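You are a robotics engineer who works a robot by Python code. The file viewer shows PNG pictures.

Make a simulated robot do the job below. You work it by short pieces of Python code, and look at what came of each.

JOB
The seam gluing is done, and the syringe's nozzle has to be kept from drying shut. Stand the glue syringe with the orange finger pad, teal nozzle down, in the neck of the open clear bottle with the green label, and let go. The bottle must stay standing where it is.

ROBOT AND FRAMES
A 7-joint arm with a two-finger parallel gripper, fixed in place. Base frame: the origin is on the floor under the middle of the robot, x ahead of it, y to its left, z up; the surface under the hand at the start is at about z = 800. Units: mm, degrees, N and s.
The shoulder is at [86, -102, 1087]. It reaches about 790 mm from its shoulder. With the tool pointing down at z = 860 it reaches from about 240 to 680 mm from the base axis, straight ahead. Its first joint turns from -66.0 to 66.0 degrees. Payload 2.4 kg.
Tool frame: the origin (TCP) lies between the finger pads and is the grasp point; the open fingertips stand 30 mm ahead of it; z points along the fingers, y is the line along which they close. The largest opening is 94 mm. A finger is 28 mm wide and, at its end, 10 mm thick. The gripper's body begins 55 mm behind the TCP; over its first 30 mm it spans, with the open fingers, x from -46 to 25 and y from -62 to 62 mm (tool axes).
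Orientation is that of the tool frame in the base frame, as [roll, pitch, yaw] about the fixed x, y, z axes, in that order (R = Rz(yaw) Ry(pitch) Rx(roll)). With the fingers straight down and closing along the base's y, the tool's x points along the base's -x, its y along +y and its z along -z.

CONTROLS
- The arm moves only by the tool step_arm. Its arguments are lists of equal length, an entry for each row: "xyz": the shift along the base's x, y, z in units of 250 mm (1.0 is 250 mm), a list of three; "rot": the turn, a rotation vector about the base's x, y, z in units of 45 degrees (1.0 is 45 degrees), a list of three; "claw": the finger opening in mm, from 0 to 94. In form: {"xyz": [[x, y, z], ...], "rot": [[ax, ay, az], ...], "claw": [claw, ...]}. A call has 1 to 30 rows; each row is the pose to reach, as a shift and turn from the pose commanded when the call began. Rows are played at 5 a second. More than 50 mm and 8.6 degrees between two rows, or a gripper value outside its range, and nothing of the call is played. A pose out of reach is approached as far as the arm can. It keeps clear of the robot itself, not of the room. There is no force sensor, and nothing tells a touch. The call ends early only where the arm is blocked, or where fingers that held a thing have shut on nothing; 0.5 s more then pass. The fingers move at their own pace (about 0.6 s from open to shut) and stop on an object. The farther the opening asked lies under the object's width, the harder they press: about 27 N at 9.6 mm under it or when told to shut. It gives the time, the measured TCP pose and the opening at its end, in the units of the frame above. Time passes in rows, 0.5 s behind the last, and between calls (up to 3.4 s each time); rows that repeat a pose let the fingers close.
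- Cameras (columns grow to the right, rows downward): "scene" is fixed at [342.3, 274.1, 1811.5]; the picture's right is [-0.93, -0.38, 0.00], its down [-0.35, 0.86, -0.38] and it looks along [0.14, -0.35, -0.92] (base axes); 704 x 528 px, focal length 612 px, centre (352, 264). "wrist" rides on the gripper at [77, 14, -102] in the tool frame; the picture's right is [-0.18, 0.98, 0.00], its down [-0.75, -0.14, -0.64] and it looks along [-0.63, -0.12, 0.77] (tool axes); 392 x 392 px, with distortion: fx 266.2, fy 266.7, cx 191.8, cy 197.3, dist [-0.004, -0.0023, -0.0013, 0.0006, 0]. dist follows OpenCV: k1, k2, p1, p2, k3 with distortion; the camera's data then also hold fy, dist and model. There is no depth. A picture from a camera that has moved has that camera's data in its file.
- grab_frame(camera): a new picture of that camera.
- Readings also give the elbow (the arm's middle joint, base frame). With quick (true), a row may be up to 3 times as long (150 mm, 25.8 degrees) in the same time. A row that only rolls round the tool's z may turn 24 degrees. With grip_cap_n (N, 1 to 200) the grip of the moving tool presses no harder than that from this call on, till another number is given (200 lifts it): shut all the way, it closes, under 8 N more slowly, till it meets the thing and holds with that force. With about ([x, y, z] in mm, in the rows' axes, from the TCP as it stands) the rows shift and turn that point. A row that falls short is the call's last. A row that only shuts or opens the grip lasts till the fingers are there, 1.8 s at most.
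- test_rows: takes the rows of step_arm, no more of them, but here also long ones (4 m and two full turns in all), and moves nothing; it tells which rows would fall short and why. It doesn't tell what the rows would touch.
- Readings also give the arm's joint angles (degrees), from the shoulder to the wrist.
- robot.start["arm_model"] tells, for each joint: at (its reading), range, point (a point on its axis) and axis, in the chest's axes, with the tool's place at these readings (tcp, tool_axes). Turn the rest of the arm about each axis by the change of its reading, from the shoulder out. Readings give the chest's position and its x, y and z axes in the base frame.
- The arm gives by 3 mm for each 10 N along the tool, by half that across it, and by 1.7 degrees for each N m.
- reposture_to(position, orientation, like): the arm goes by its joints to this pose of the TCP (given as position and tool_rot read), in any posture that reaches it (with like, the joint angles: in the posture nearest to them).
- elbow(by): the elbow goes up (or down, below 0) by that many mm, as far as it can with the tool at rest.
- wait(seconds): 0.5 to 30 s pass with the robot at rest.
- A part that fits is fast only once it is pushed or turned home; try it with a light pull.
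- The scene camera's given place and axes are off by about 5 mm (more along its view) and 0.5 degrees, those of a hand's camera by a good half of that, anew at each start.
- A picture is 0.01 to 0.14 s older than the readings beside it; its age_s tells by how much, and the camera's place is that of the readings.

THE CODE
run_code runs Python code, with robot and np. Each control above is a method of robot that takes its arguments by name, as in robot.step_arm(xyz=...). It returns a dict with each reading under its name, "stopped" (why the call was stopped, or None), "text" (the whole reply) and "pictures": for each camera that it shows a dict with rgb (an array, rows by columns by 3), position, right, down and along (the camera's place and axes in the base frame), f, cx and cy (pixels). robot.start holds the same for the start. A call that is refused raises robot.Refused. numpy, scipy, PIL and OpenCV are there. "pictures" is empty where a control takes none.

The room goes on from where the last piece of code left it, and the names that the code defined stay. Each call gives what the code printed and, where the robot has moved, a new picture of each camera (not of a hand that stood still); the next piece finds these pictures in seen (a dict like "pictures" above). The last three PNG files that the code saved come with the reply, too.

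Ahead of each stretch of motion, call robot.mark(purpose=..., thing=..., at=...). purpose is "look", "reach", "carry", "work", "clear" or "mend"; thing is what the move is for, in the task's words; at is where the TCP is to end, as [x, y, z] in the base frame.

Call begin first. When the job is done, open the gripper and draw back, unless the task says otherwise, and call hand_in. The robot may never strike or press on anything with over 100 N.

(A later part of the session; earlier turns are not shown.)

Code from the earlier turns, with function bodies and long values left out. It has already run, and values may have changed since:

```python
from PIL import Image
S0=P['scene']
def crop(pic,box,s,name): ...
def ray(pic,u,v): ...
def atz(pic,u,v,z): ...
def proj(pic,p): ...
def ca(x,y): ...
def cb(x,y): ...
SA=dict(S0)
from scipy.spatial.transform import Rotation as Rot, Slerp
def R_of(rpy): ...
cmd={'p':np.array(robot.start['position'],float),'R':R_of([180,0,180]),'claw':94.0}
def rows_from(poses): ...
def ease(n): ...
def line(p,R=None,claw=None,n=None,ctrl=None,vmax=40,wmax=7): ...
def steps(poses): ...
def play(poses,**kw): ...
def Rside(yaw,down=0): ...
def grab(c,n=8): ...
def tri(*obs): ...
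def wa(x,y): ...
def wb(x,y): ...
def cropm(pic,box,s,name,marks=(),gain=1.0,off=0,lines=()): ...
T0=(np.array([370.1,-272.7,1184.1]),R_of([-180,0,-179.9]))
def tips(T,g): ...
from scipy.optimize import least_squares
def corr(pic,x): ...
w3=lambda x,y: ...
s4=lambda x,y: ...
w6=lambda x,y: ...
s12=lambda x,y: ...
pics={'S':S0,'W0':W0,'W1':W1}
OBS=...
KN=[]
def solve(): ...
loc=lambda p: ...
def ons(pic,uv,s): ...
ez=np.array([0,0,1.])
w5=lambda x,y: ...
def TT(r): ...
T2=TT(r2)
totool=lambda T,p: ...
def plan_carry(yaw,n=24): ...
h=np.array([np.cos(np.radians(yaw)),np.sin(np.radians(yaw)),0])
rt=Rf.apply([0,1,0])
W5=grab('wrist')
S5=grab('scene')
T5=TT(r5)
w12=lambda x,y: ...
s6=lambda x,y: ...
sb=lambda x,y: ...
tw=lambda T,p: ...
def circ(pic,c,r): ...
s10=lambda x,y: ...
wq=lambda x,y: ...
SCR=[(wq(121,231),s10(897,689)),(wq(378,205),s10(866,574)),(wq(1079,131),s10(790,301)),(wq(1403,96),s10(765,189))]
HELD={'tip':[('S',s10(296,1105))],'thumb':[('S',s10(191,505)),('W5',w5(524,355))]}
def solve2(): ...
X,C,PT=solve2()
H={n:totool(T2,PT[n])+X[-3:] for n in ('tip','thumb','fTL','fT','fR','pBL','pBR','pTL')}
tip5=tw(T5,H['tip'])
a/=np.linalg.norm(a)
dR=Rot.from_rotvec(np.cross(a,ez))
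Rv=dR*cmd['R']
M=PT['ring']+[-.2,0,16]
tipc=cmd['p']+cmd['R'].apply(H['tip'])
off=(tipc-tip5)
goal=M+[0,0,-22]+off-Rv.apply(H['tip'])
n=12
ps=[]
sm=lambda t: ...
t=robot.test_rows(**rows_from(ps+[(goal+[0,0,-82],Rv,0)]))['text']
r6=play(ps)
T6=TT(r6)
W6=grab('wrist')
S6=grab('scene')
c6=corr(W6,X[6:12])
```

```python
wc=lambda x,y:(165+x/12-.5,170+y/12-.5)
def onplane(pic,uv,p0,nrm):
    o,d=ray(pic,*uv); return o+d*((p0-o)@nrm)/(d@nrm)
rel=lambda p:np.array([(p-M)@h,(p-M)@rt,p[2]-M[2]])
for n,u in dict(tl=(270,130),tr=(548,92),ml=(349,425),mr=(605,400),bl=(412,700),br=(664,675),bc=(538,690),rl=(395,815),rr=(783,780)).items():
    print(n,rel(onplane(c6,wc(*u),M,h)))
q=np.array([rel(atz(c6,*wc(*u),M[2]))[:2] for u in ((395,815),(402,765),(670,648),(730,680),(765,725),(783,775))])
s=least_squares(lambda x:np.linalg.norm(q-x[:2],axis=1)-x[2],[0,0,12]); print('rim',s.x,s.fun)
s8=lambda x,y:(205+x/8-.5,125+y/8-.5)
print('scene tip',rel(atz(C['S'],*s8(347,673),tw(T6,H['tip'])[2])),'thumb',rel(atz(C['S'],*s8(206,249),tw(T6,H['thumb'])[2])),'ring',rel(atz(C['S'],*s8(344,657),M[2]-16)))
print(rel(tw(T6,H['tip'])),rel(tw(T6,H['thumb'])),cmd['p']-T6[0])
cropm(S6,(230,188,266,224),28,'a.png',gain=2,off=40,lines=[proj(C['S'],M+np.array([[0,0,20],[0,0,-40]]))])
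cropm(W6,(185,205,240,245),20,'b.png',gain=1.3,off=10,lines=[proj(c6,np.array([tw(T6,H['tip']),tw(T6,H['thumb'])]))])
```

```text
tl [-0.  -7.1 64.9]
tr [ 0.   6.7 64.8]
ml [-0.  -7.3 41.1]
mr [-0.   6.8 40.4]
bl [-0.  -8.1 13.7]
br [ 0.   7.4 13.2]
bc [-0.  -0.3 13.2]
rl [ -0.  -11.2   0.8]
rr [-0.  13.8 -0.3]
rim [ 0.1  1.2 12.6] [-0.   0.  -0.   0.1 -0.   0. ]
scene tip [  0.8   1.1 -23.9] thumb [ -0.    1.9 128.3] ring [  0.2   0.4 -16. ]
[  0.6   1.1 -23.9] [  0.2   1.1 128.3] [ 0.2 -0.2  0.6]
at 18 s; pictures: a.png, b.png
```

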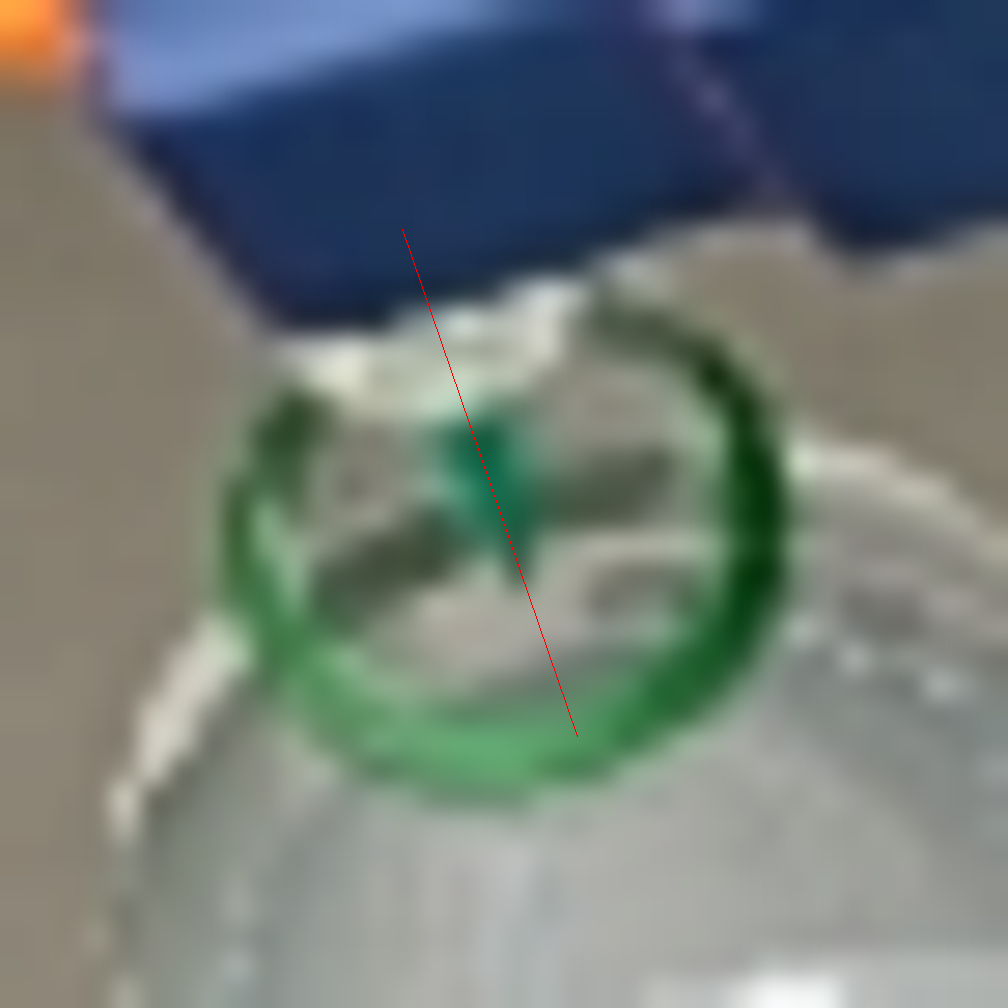

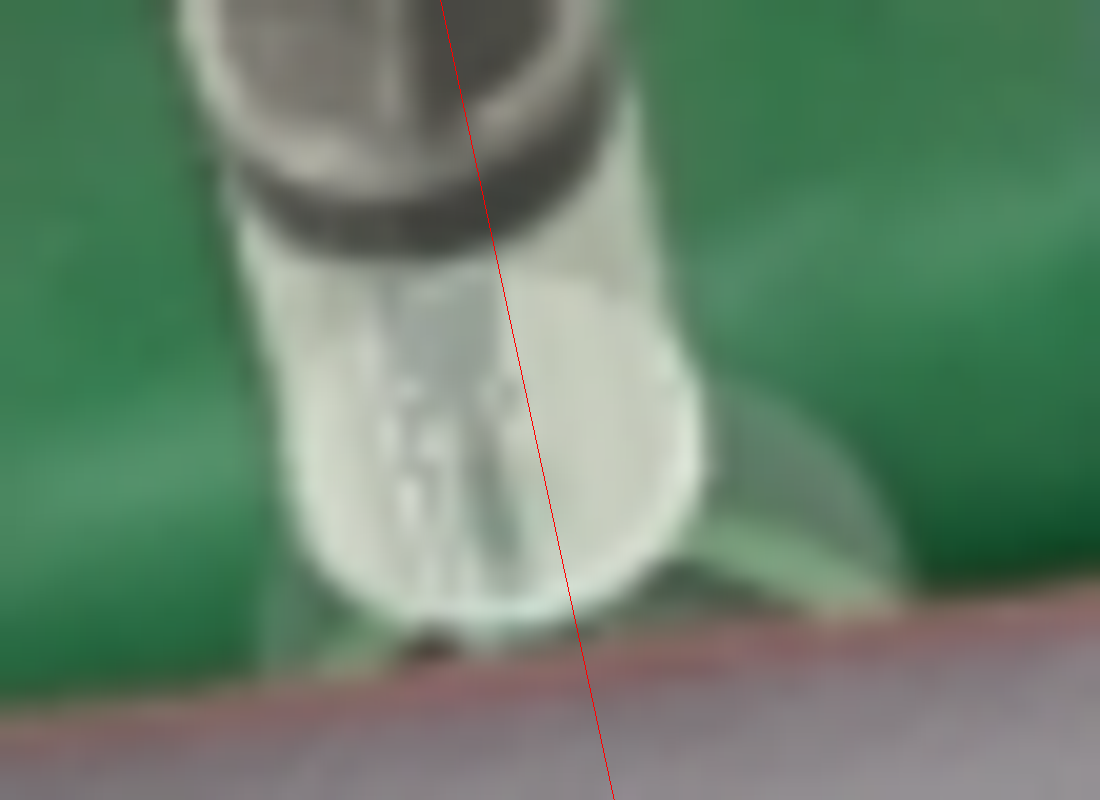

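```python
print(W6['position'],tw(T6,totool(T5,W5['position'])))
d=1.5*rt-0.5*h; ps=[]
for i in range(1,13):
    ps.append((cmd['p']+d*sm(i/2)+np.array([0,0,-74])*sm(i/12),Rv,0.))
robot.mark(purpose='carry',thing='glue syringe into the neck of the clear bottle',at=ps[-1][0].round(1).tolist())
r7=play(ps); T7=TT(r7)
W7=grab('wrist'); S7=grab('scene'); c7=corr(W7,X[6:12])
M2=M+1.2*rt
print(rel(tw(T7,H['tip'])),rel(tw(T7,H['thumb'])),rel(tw(T7,H['fT'])))
cropm(W7,(140,120,270,250),8,'a.png',gain=1.4,off=10,lines=[circ(c7,M2,12.6),circ(c7,M2-[0,0,16],15.5)])
cropm(W7,(140,120,270,250),8,'b.png',gain=1.4,off=10)
cropm(S7,(205,145,295,270),8,'c.png',gain=1.3,off=10)
```

```text
[ 583.3 -156.8 1147.8] [ 583.4 -158.  1146.4]
time_s: 20.7
position: [647.2, -98.2, 980.0]
tool_rot: [178.2, -80.0, 36.9]
finger_gap: 45.2
joint angles: [41.6, -24.2, 59.5, 94.5, 120.7, 65.2, 22.2]
elbow: [352.9, -168.0, 1242.1]
joints allow a turn about the tool's z of: [150.0, -200.0]
chest position: [0.2, 0.2, 1119.1]
chest axes: [[1.0, 0.0, 0.0], [0.0, 1.0, 0.0], [0.0, 0.0, 1.0]]
stopped None
[ -0.5   2.5 -97.1] [-0.9  2.5 55.1] [-13.   17.3   4.1]
at 21 s; pictures: scene, wrist, a.png, b.png, c.png
```

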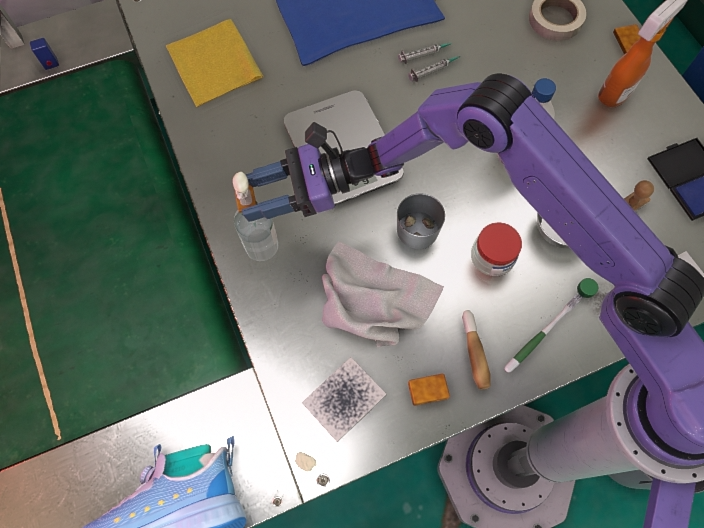

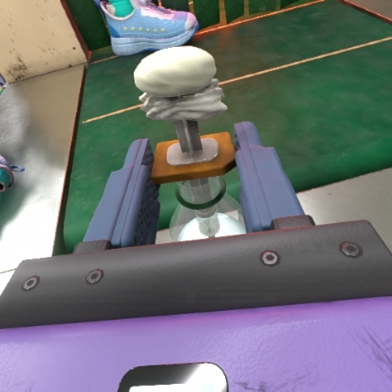

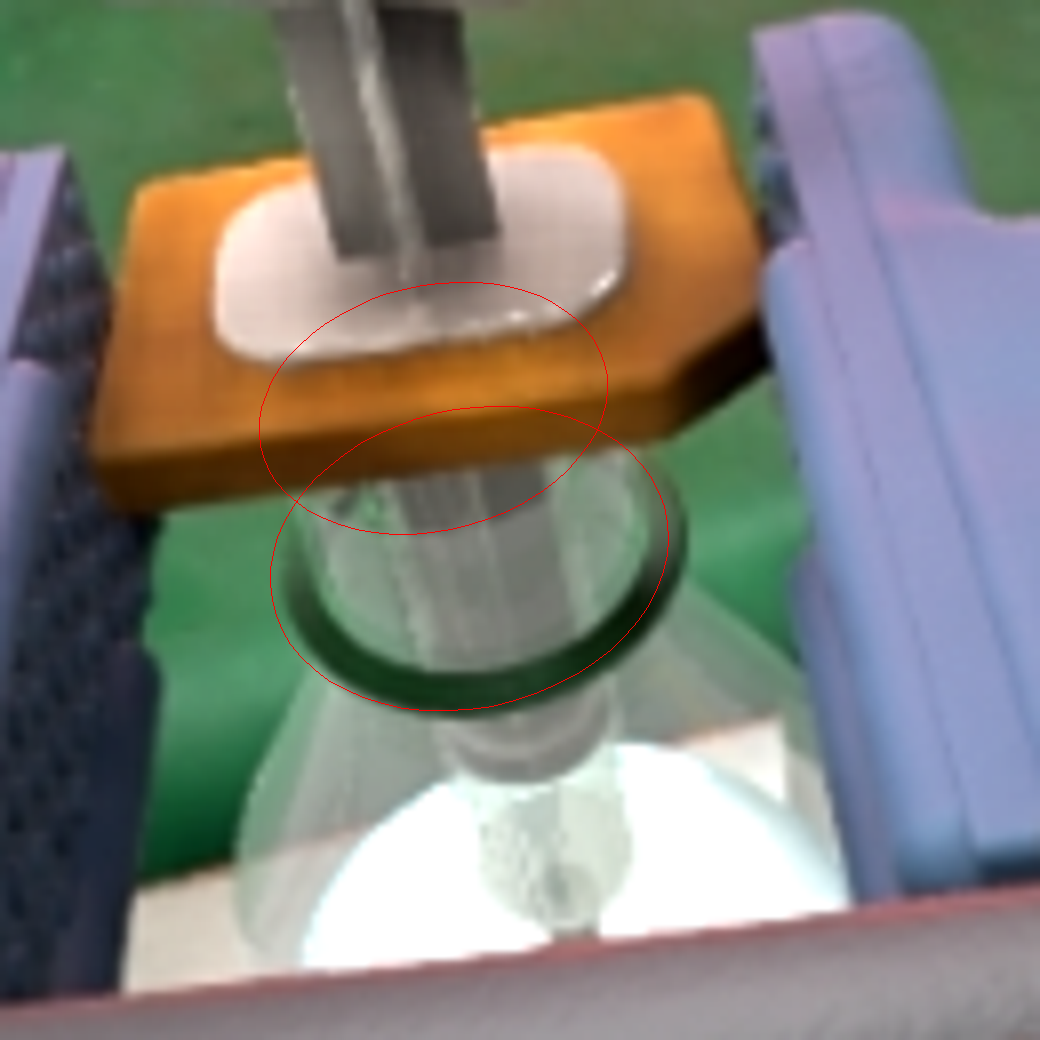

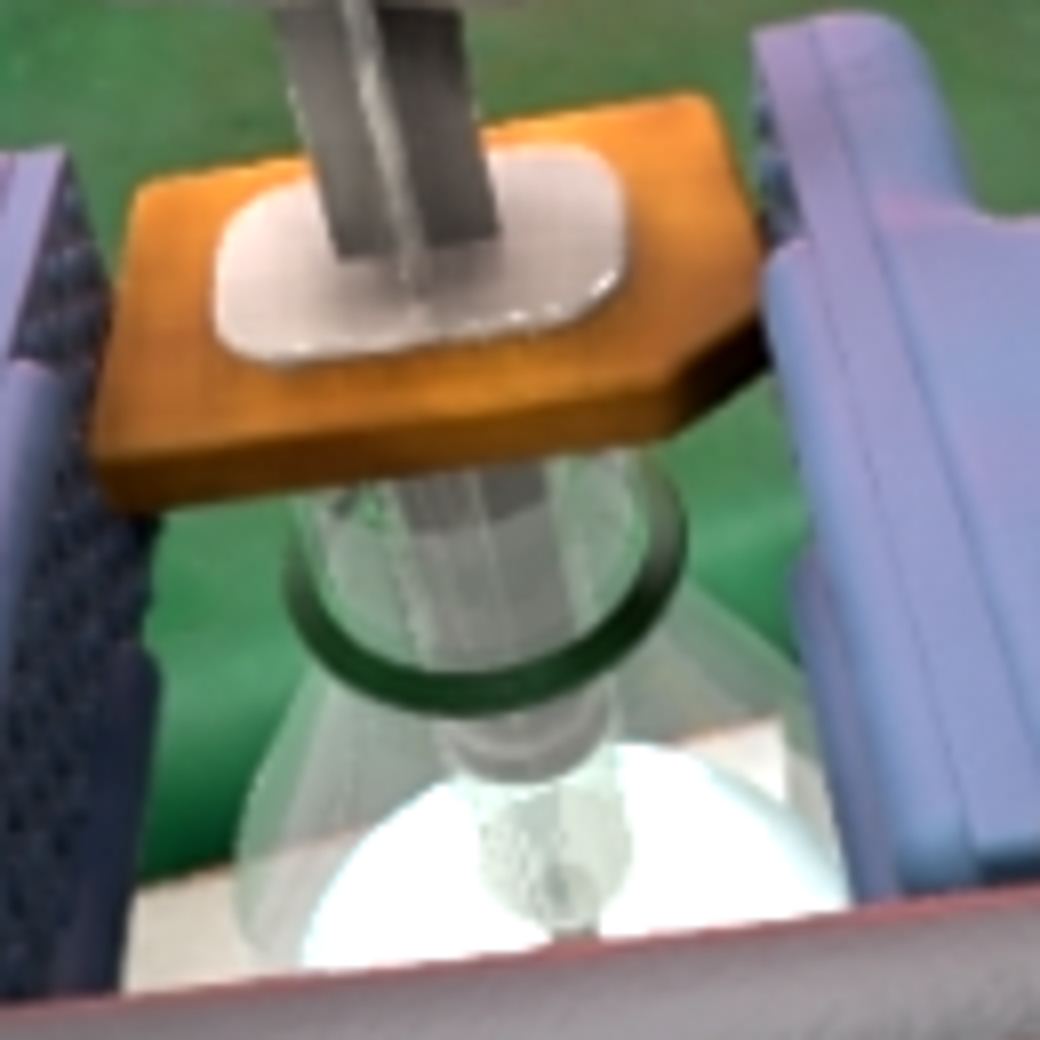

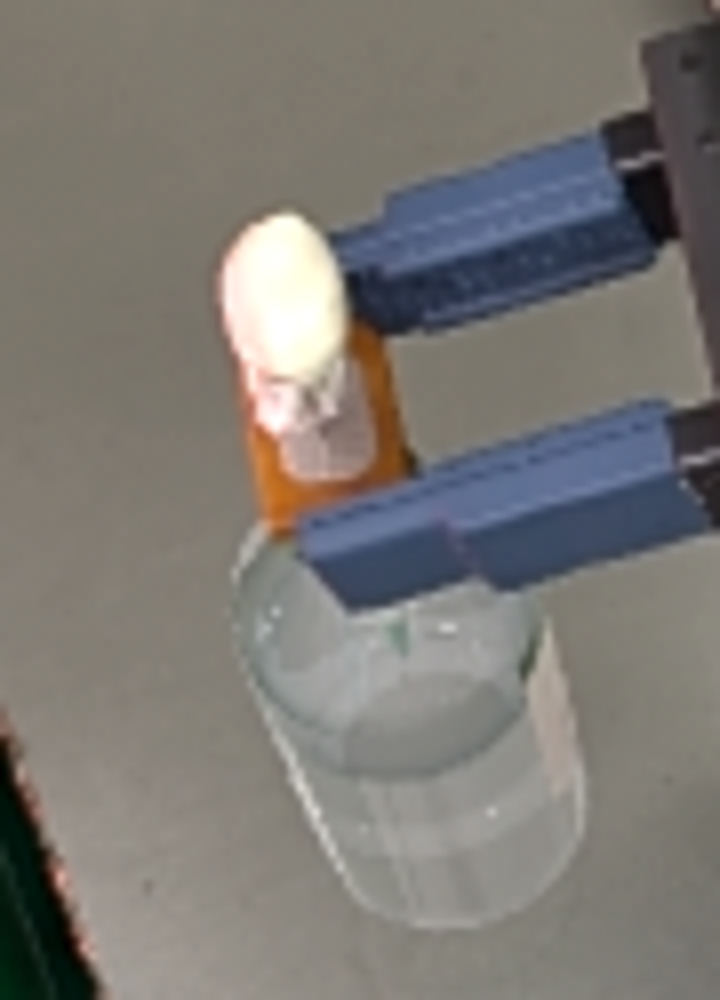

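```python
w8=lambda x,y:(140+x/8-.5,120+y/8-.5)
print(rel(onplane(c7,w8(440,470),M-13*h,h)),rel(onplane(c7,w8(452,531),M-12.5*h,h)))
g=cmd['p']+[0,0,-4.7]
robot.mark(purpose='carry',thing='glue syringe into the neck of the clear bottle',at=g.round(1).tolist())
r8=play(line(g,n=3)); T8=TT(r8)
W8=grab('wrist')
cropm(W8,(140,120,270,250),8,'b.png',gain=1.4,off=10)
```

```text
[-13.    2.5   6.2] [-12.5   2.2  -0.2]
time_s: 21.7
position: [648.0, -98.1, 975.7]
tool_rot: [178.2, -80.0, 36.9]
finger_gap: 45.2
joint angles: [41.5, -24.0, 60.3, 94.1, 120.8, 65.4, 21.8]
elbow: [352.4, -166.8, 1241.2]
joints allow a turn about the tool's z of: [150.0, -190.0]
chest position: [0.2, 0.2, 1119.1]
chest axes: [[1.0, 0.0, 0.0], [0.0, 1.0, 0.0], [0.0, 0.0, 1.0]]
stopped None
at 22 s; pictures: scene, wrist, b.png
```

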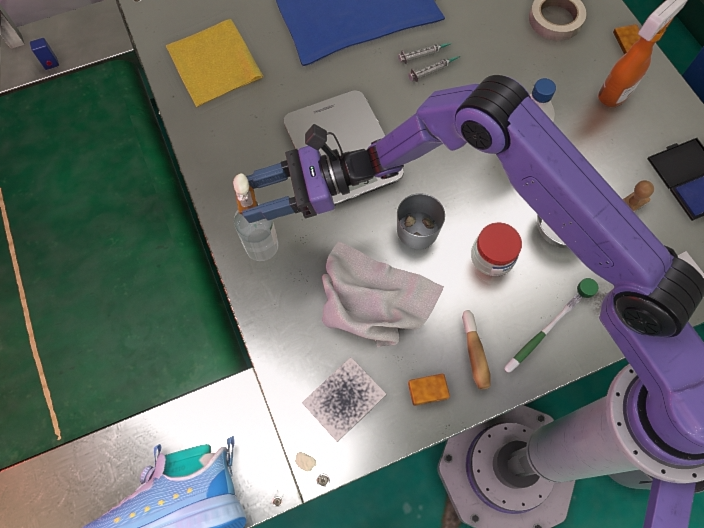

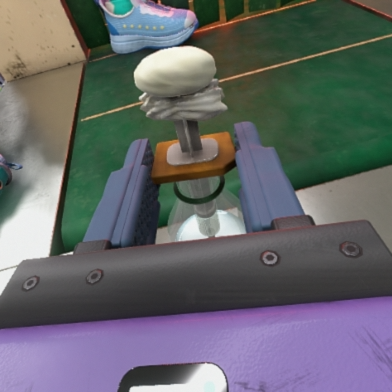

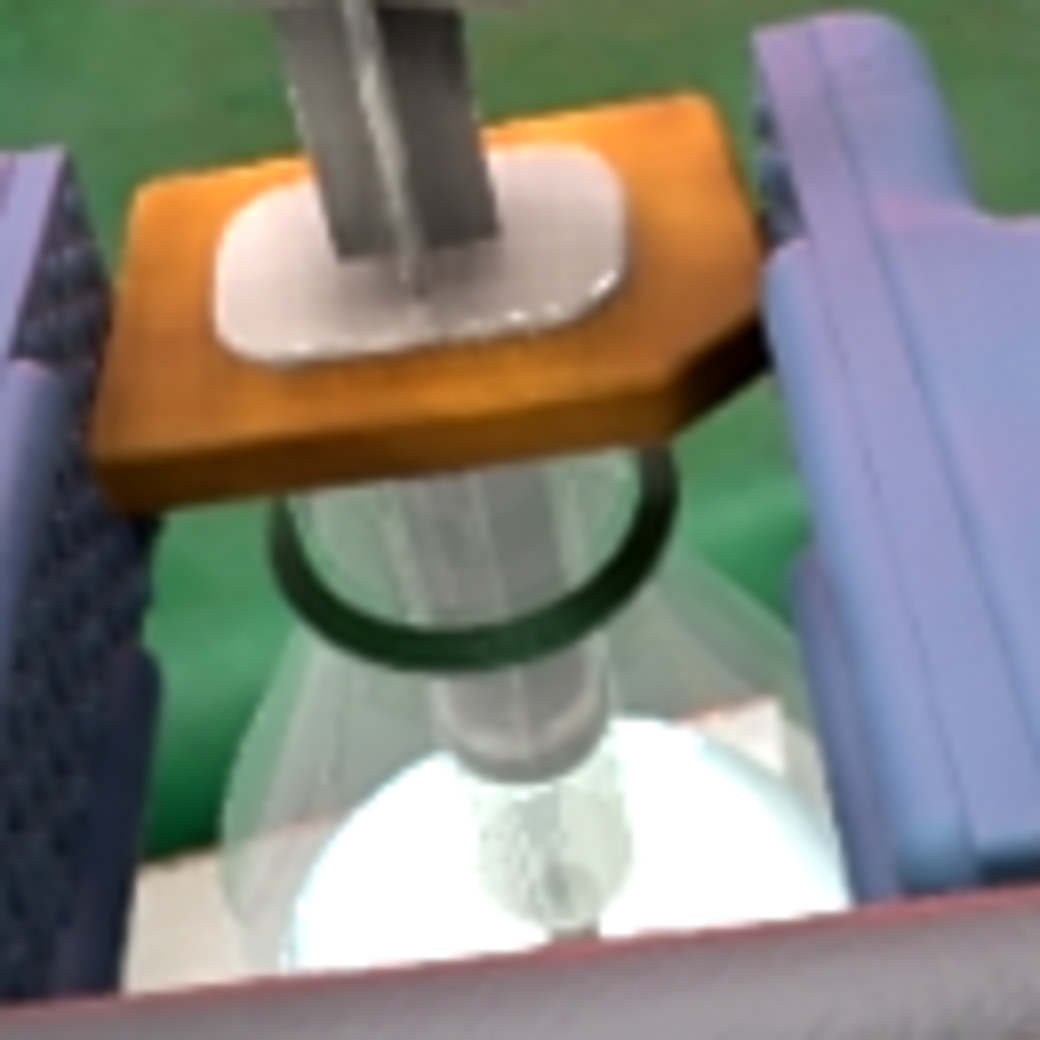

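```python
back=cmd['p']-115*h+[0,0,50]
robot.mark(purpose='clear',thing='glue syringe with the orange finger pad',at=back.round(1).tolist())
r9=play([(cmd['p'],cmd['R'],75.)])
W9=grab('wrist')
crop(W9,(70,0,330,260),4,'a.png')
```

```text
time_s: 22.4
position: [648.0, -98.1, 975.8]
tool_rot: [178.2, -80.0, 36.9]
finger_gap: 75.2
joint angles: [41.5, -24.0, 60.3, 94.0, 120.9, 65.4, 21.8]
elbow: [352.4, -166.8, 1241.2]
joints allow a turn about the tool's z of: [150.0, -190.0]
chest position: [0.2, 0.2, 1119.1]
chest axes: [[1.0, 0.0, 0.0], [0.0, 1.0, 0.0], [0.0, 0.0, 1.0]]
stopped None
at 22 s; pictures: scene, wrist, a.png
```

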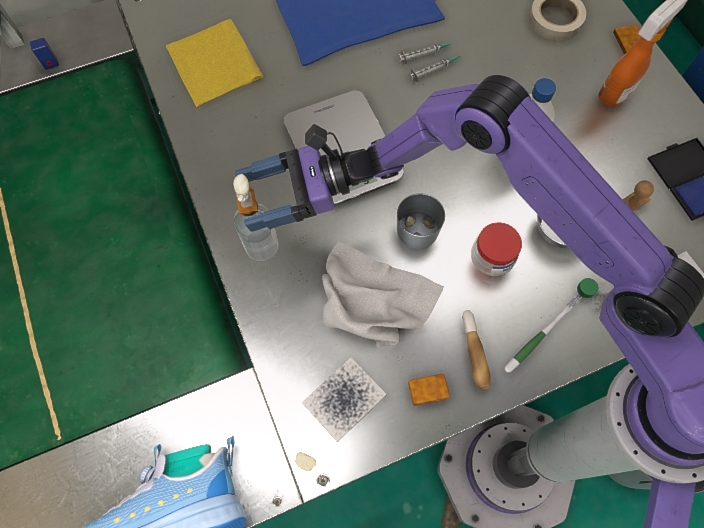

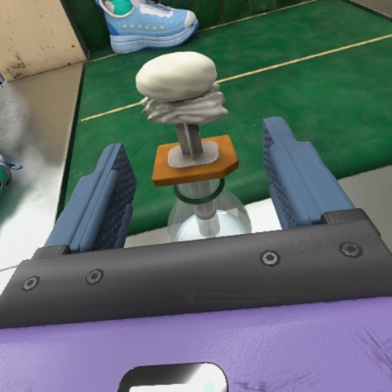

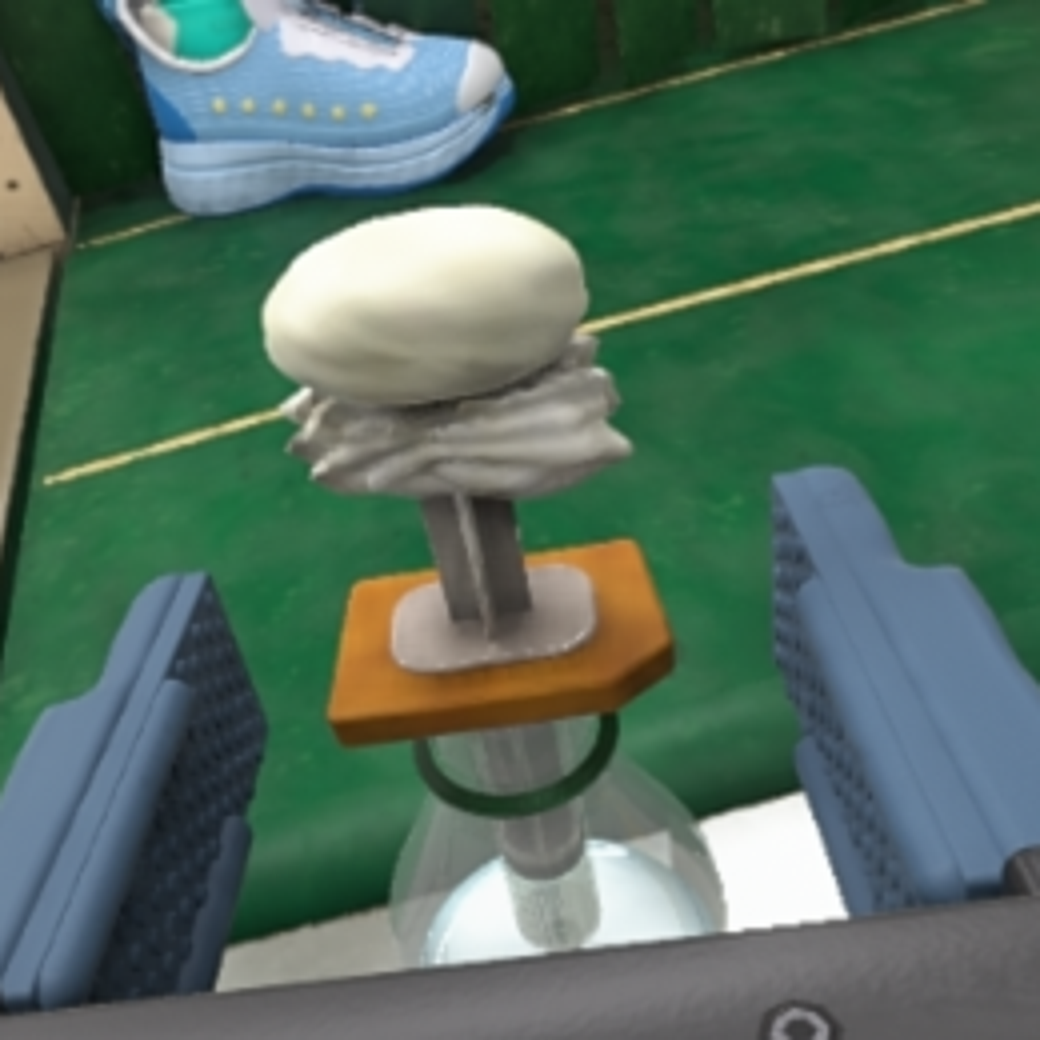

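```python
ps=line(back,claw=90,ctrl=cmd['p']-60*h+[0,0,12],n=8)
t=robot.test_rows(**rows_from(ps))['text']; print(t); assert 'every row' in t
r10=play(ps)
W10=grab('wrist'); S10=grab('scene')
crop(W10,(70,0,330,260),4,'a.png')
im=np.hstack([SA['rgb'][160:275,215:300],S10['rgb'][160:275,215:300]])
Image.fromarray(im).resize((170*7,115*7),Image.BICUBIC).save('b.png')
```

```text
every row is in reach
time_s: 24.5
position: [551.9, -163.8, 1026.8]
tool_rot: [178.0, -79.7, 37.0]
finger_gap: 89.2
joint angles: [51.1, -22.0, 46.5, 111.7, 110.6, 71.2, 20.3]
elbow: [285.6, -217.8, 1301.1]
joints allow a turn about the tool's z of: [150.0, -190.0]
chest position: [0.2, 0.2, 1119.1]
chest axes: [[1.0, 0.0, 0.0], [0.0, 1.0, 0.0], [0.0, 0.0, 1.0]]
stopped None
at 24 s; pictures: scene, wrist, a.png, b.png
```

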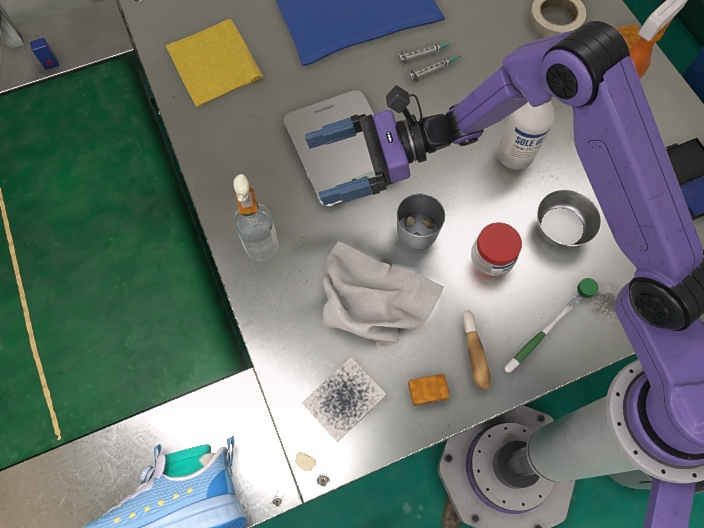

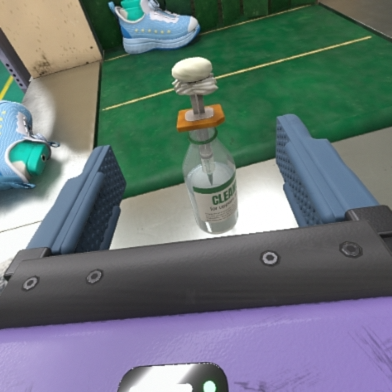

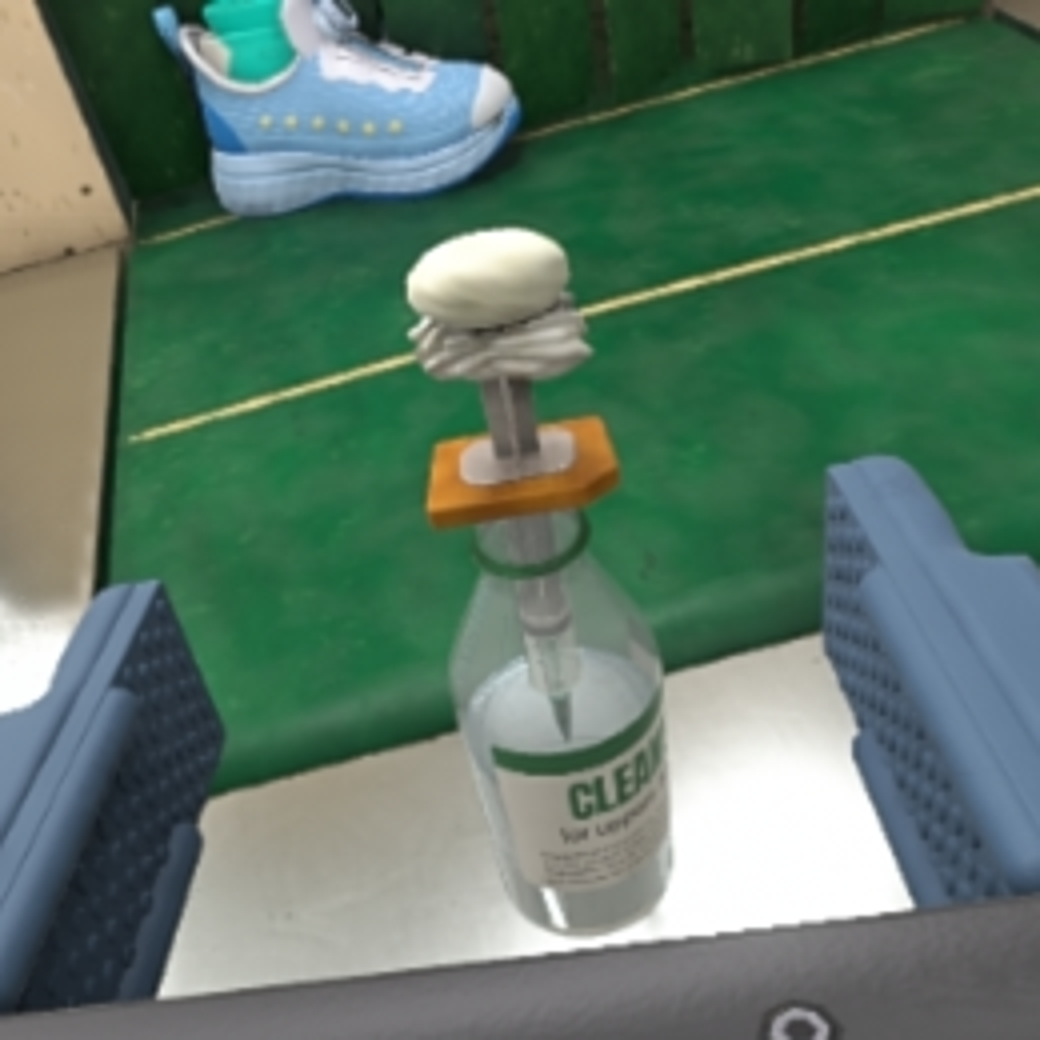

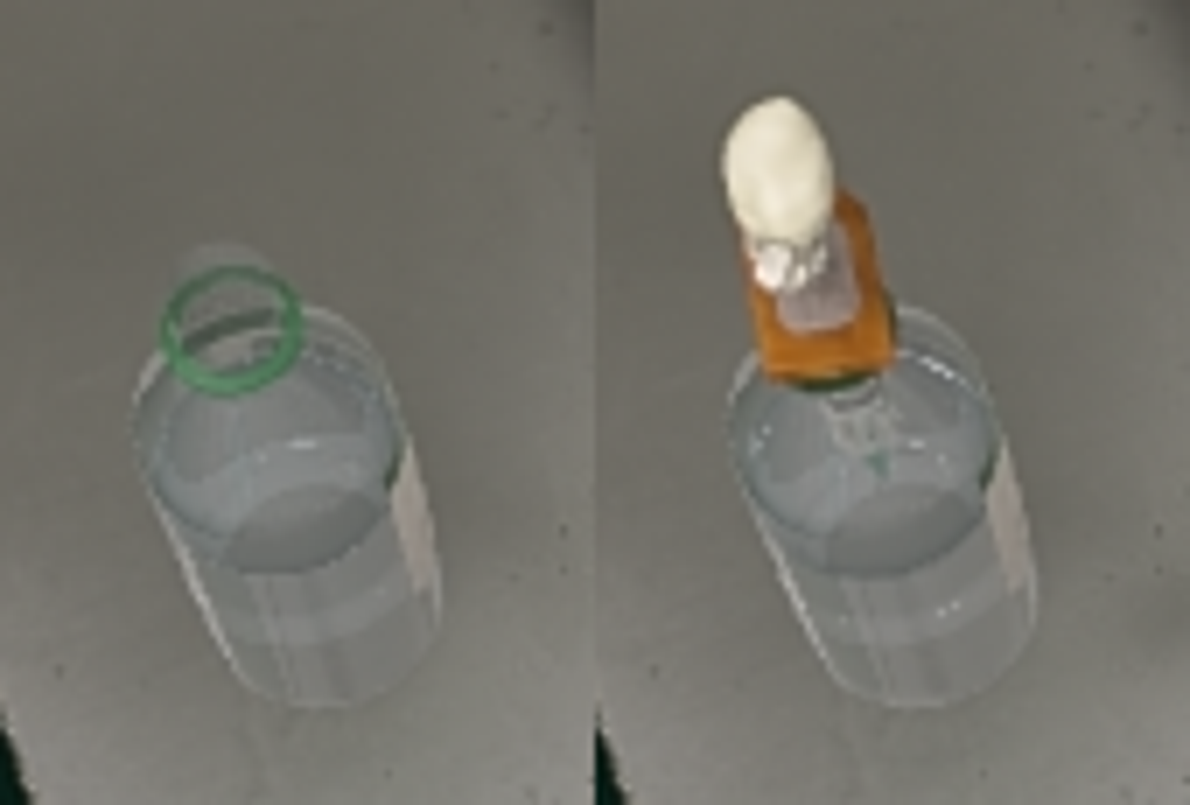

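Request:
hand_in()

```text
Handed in.
```

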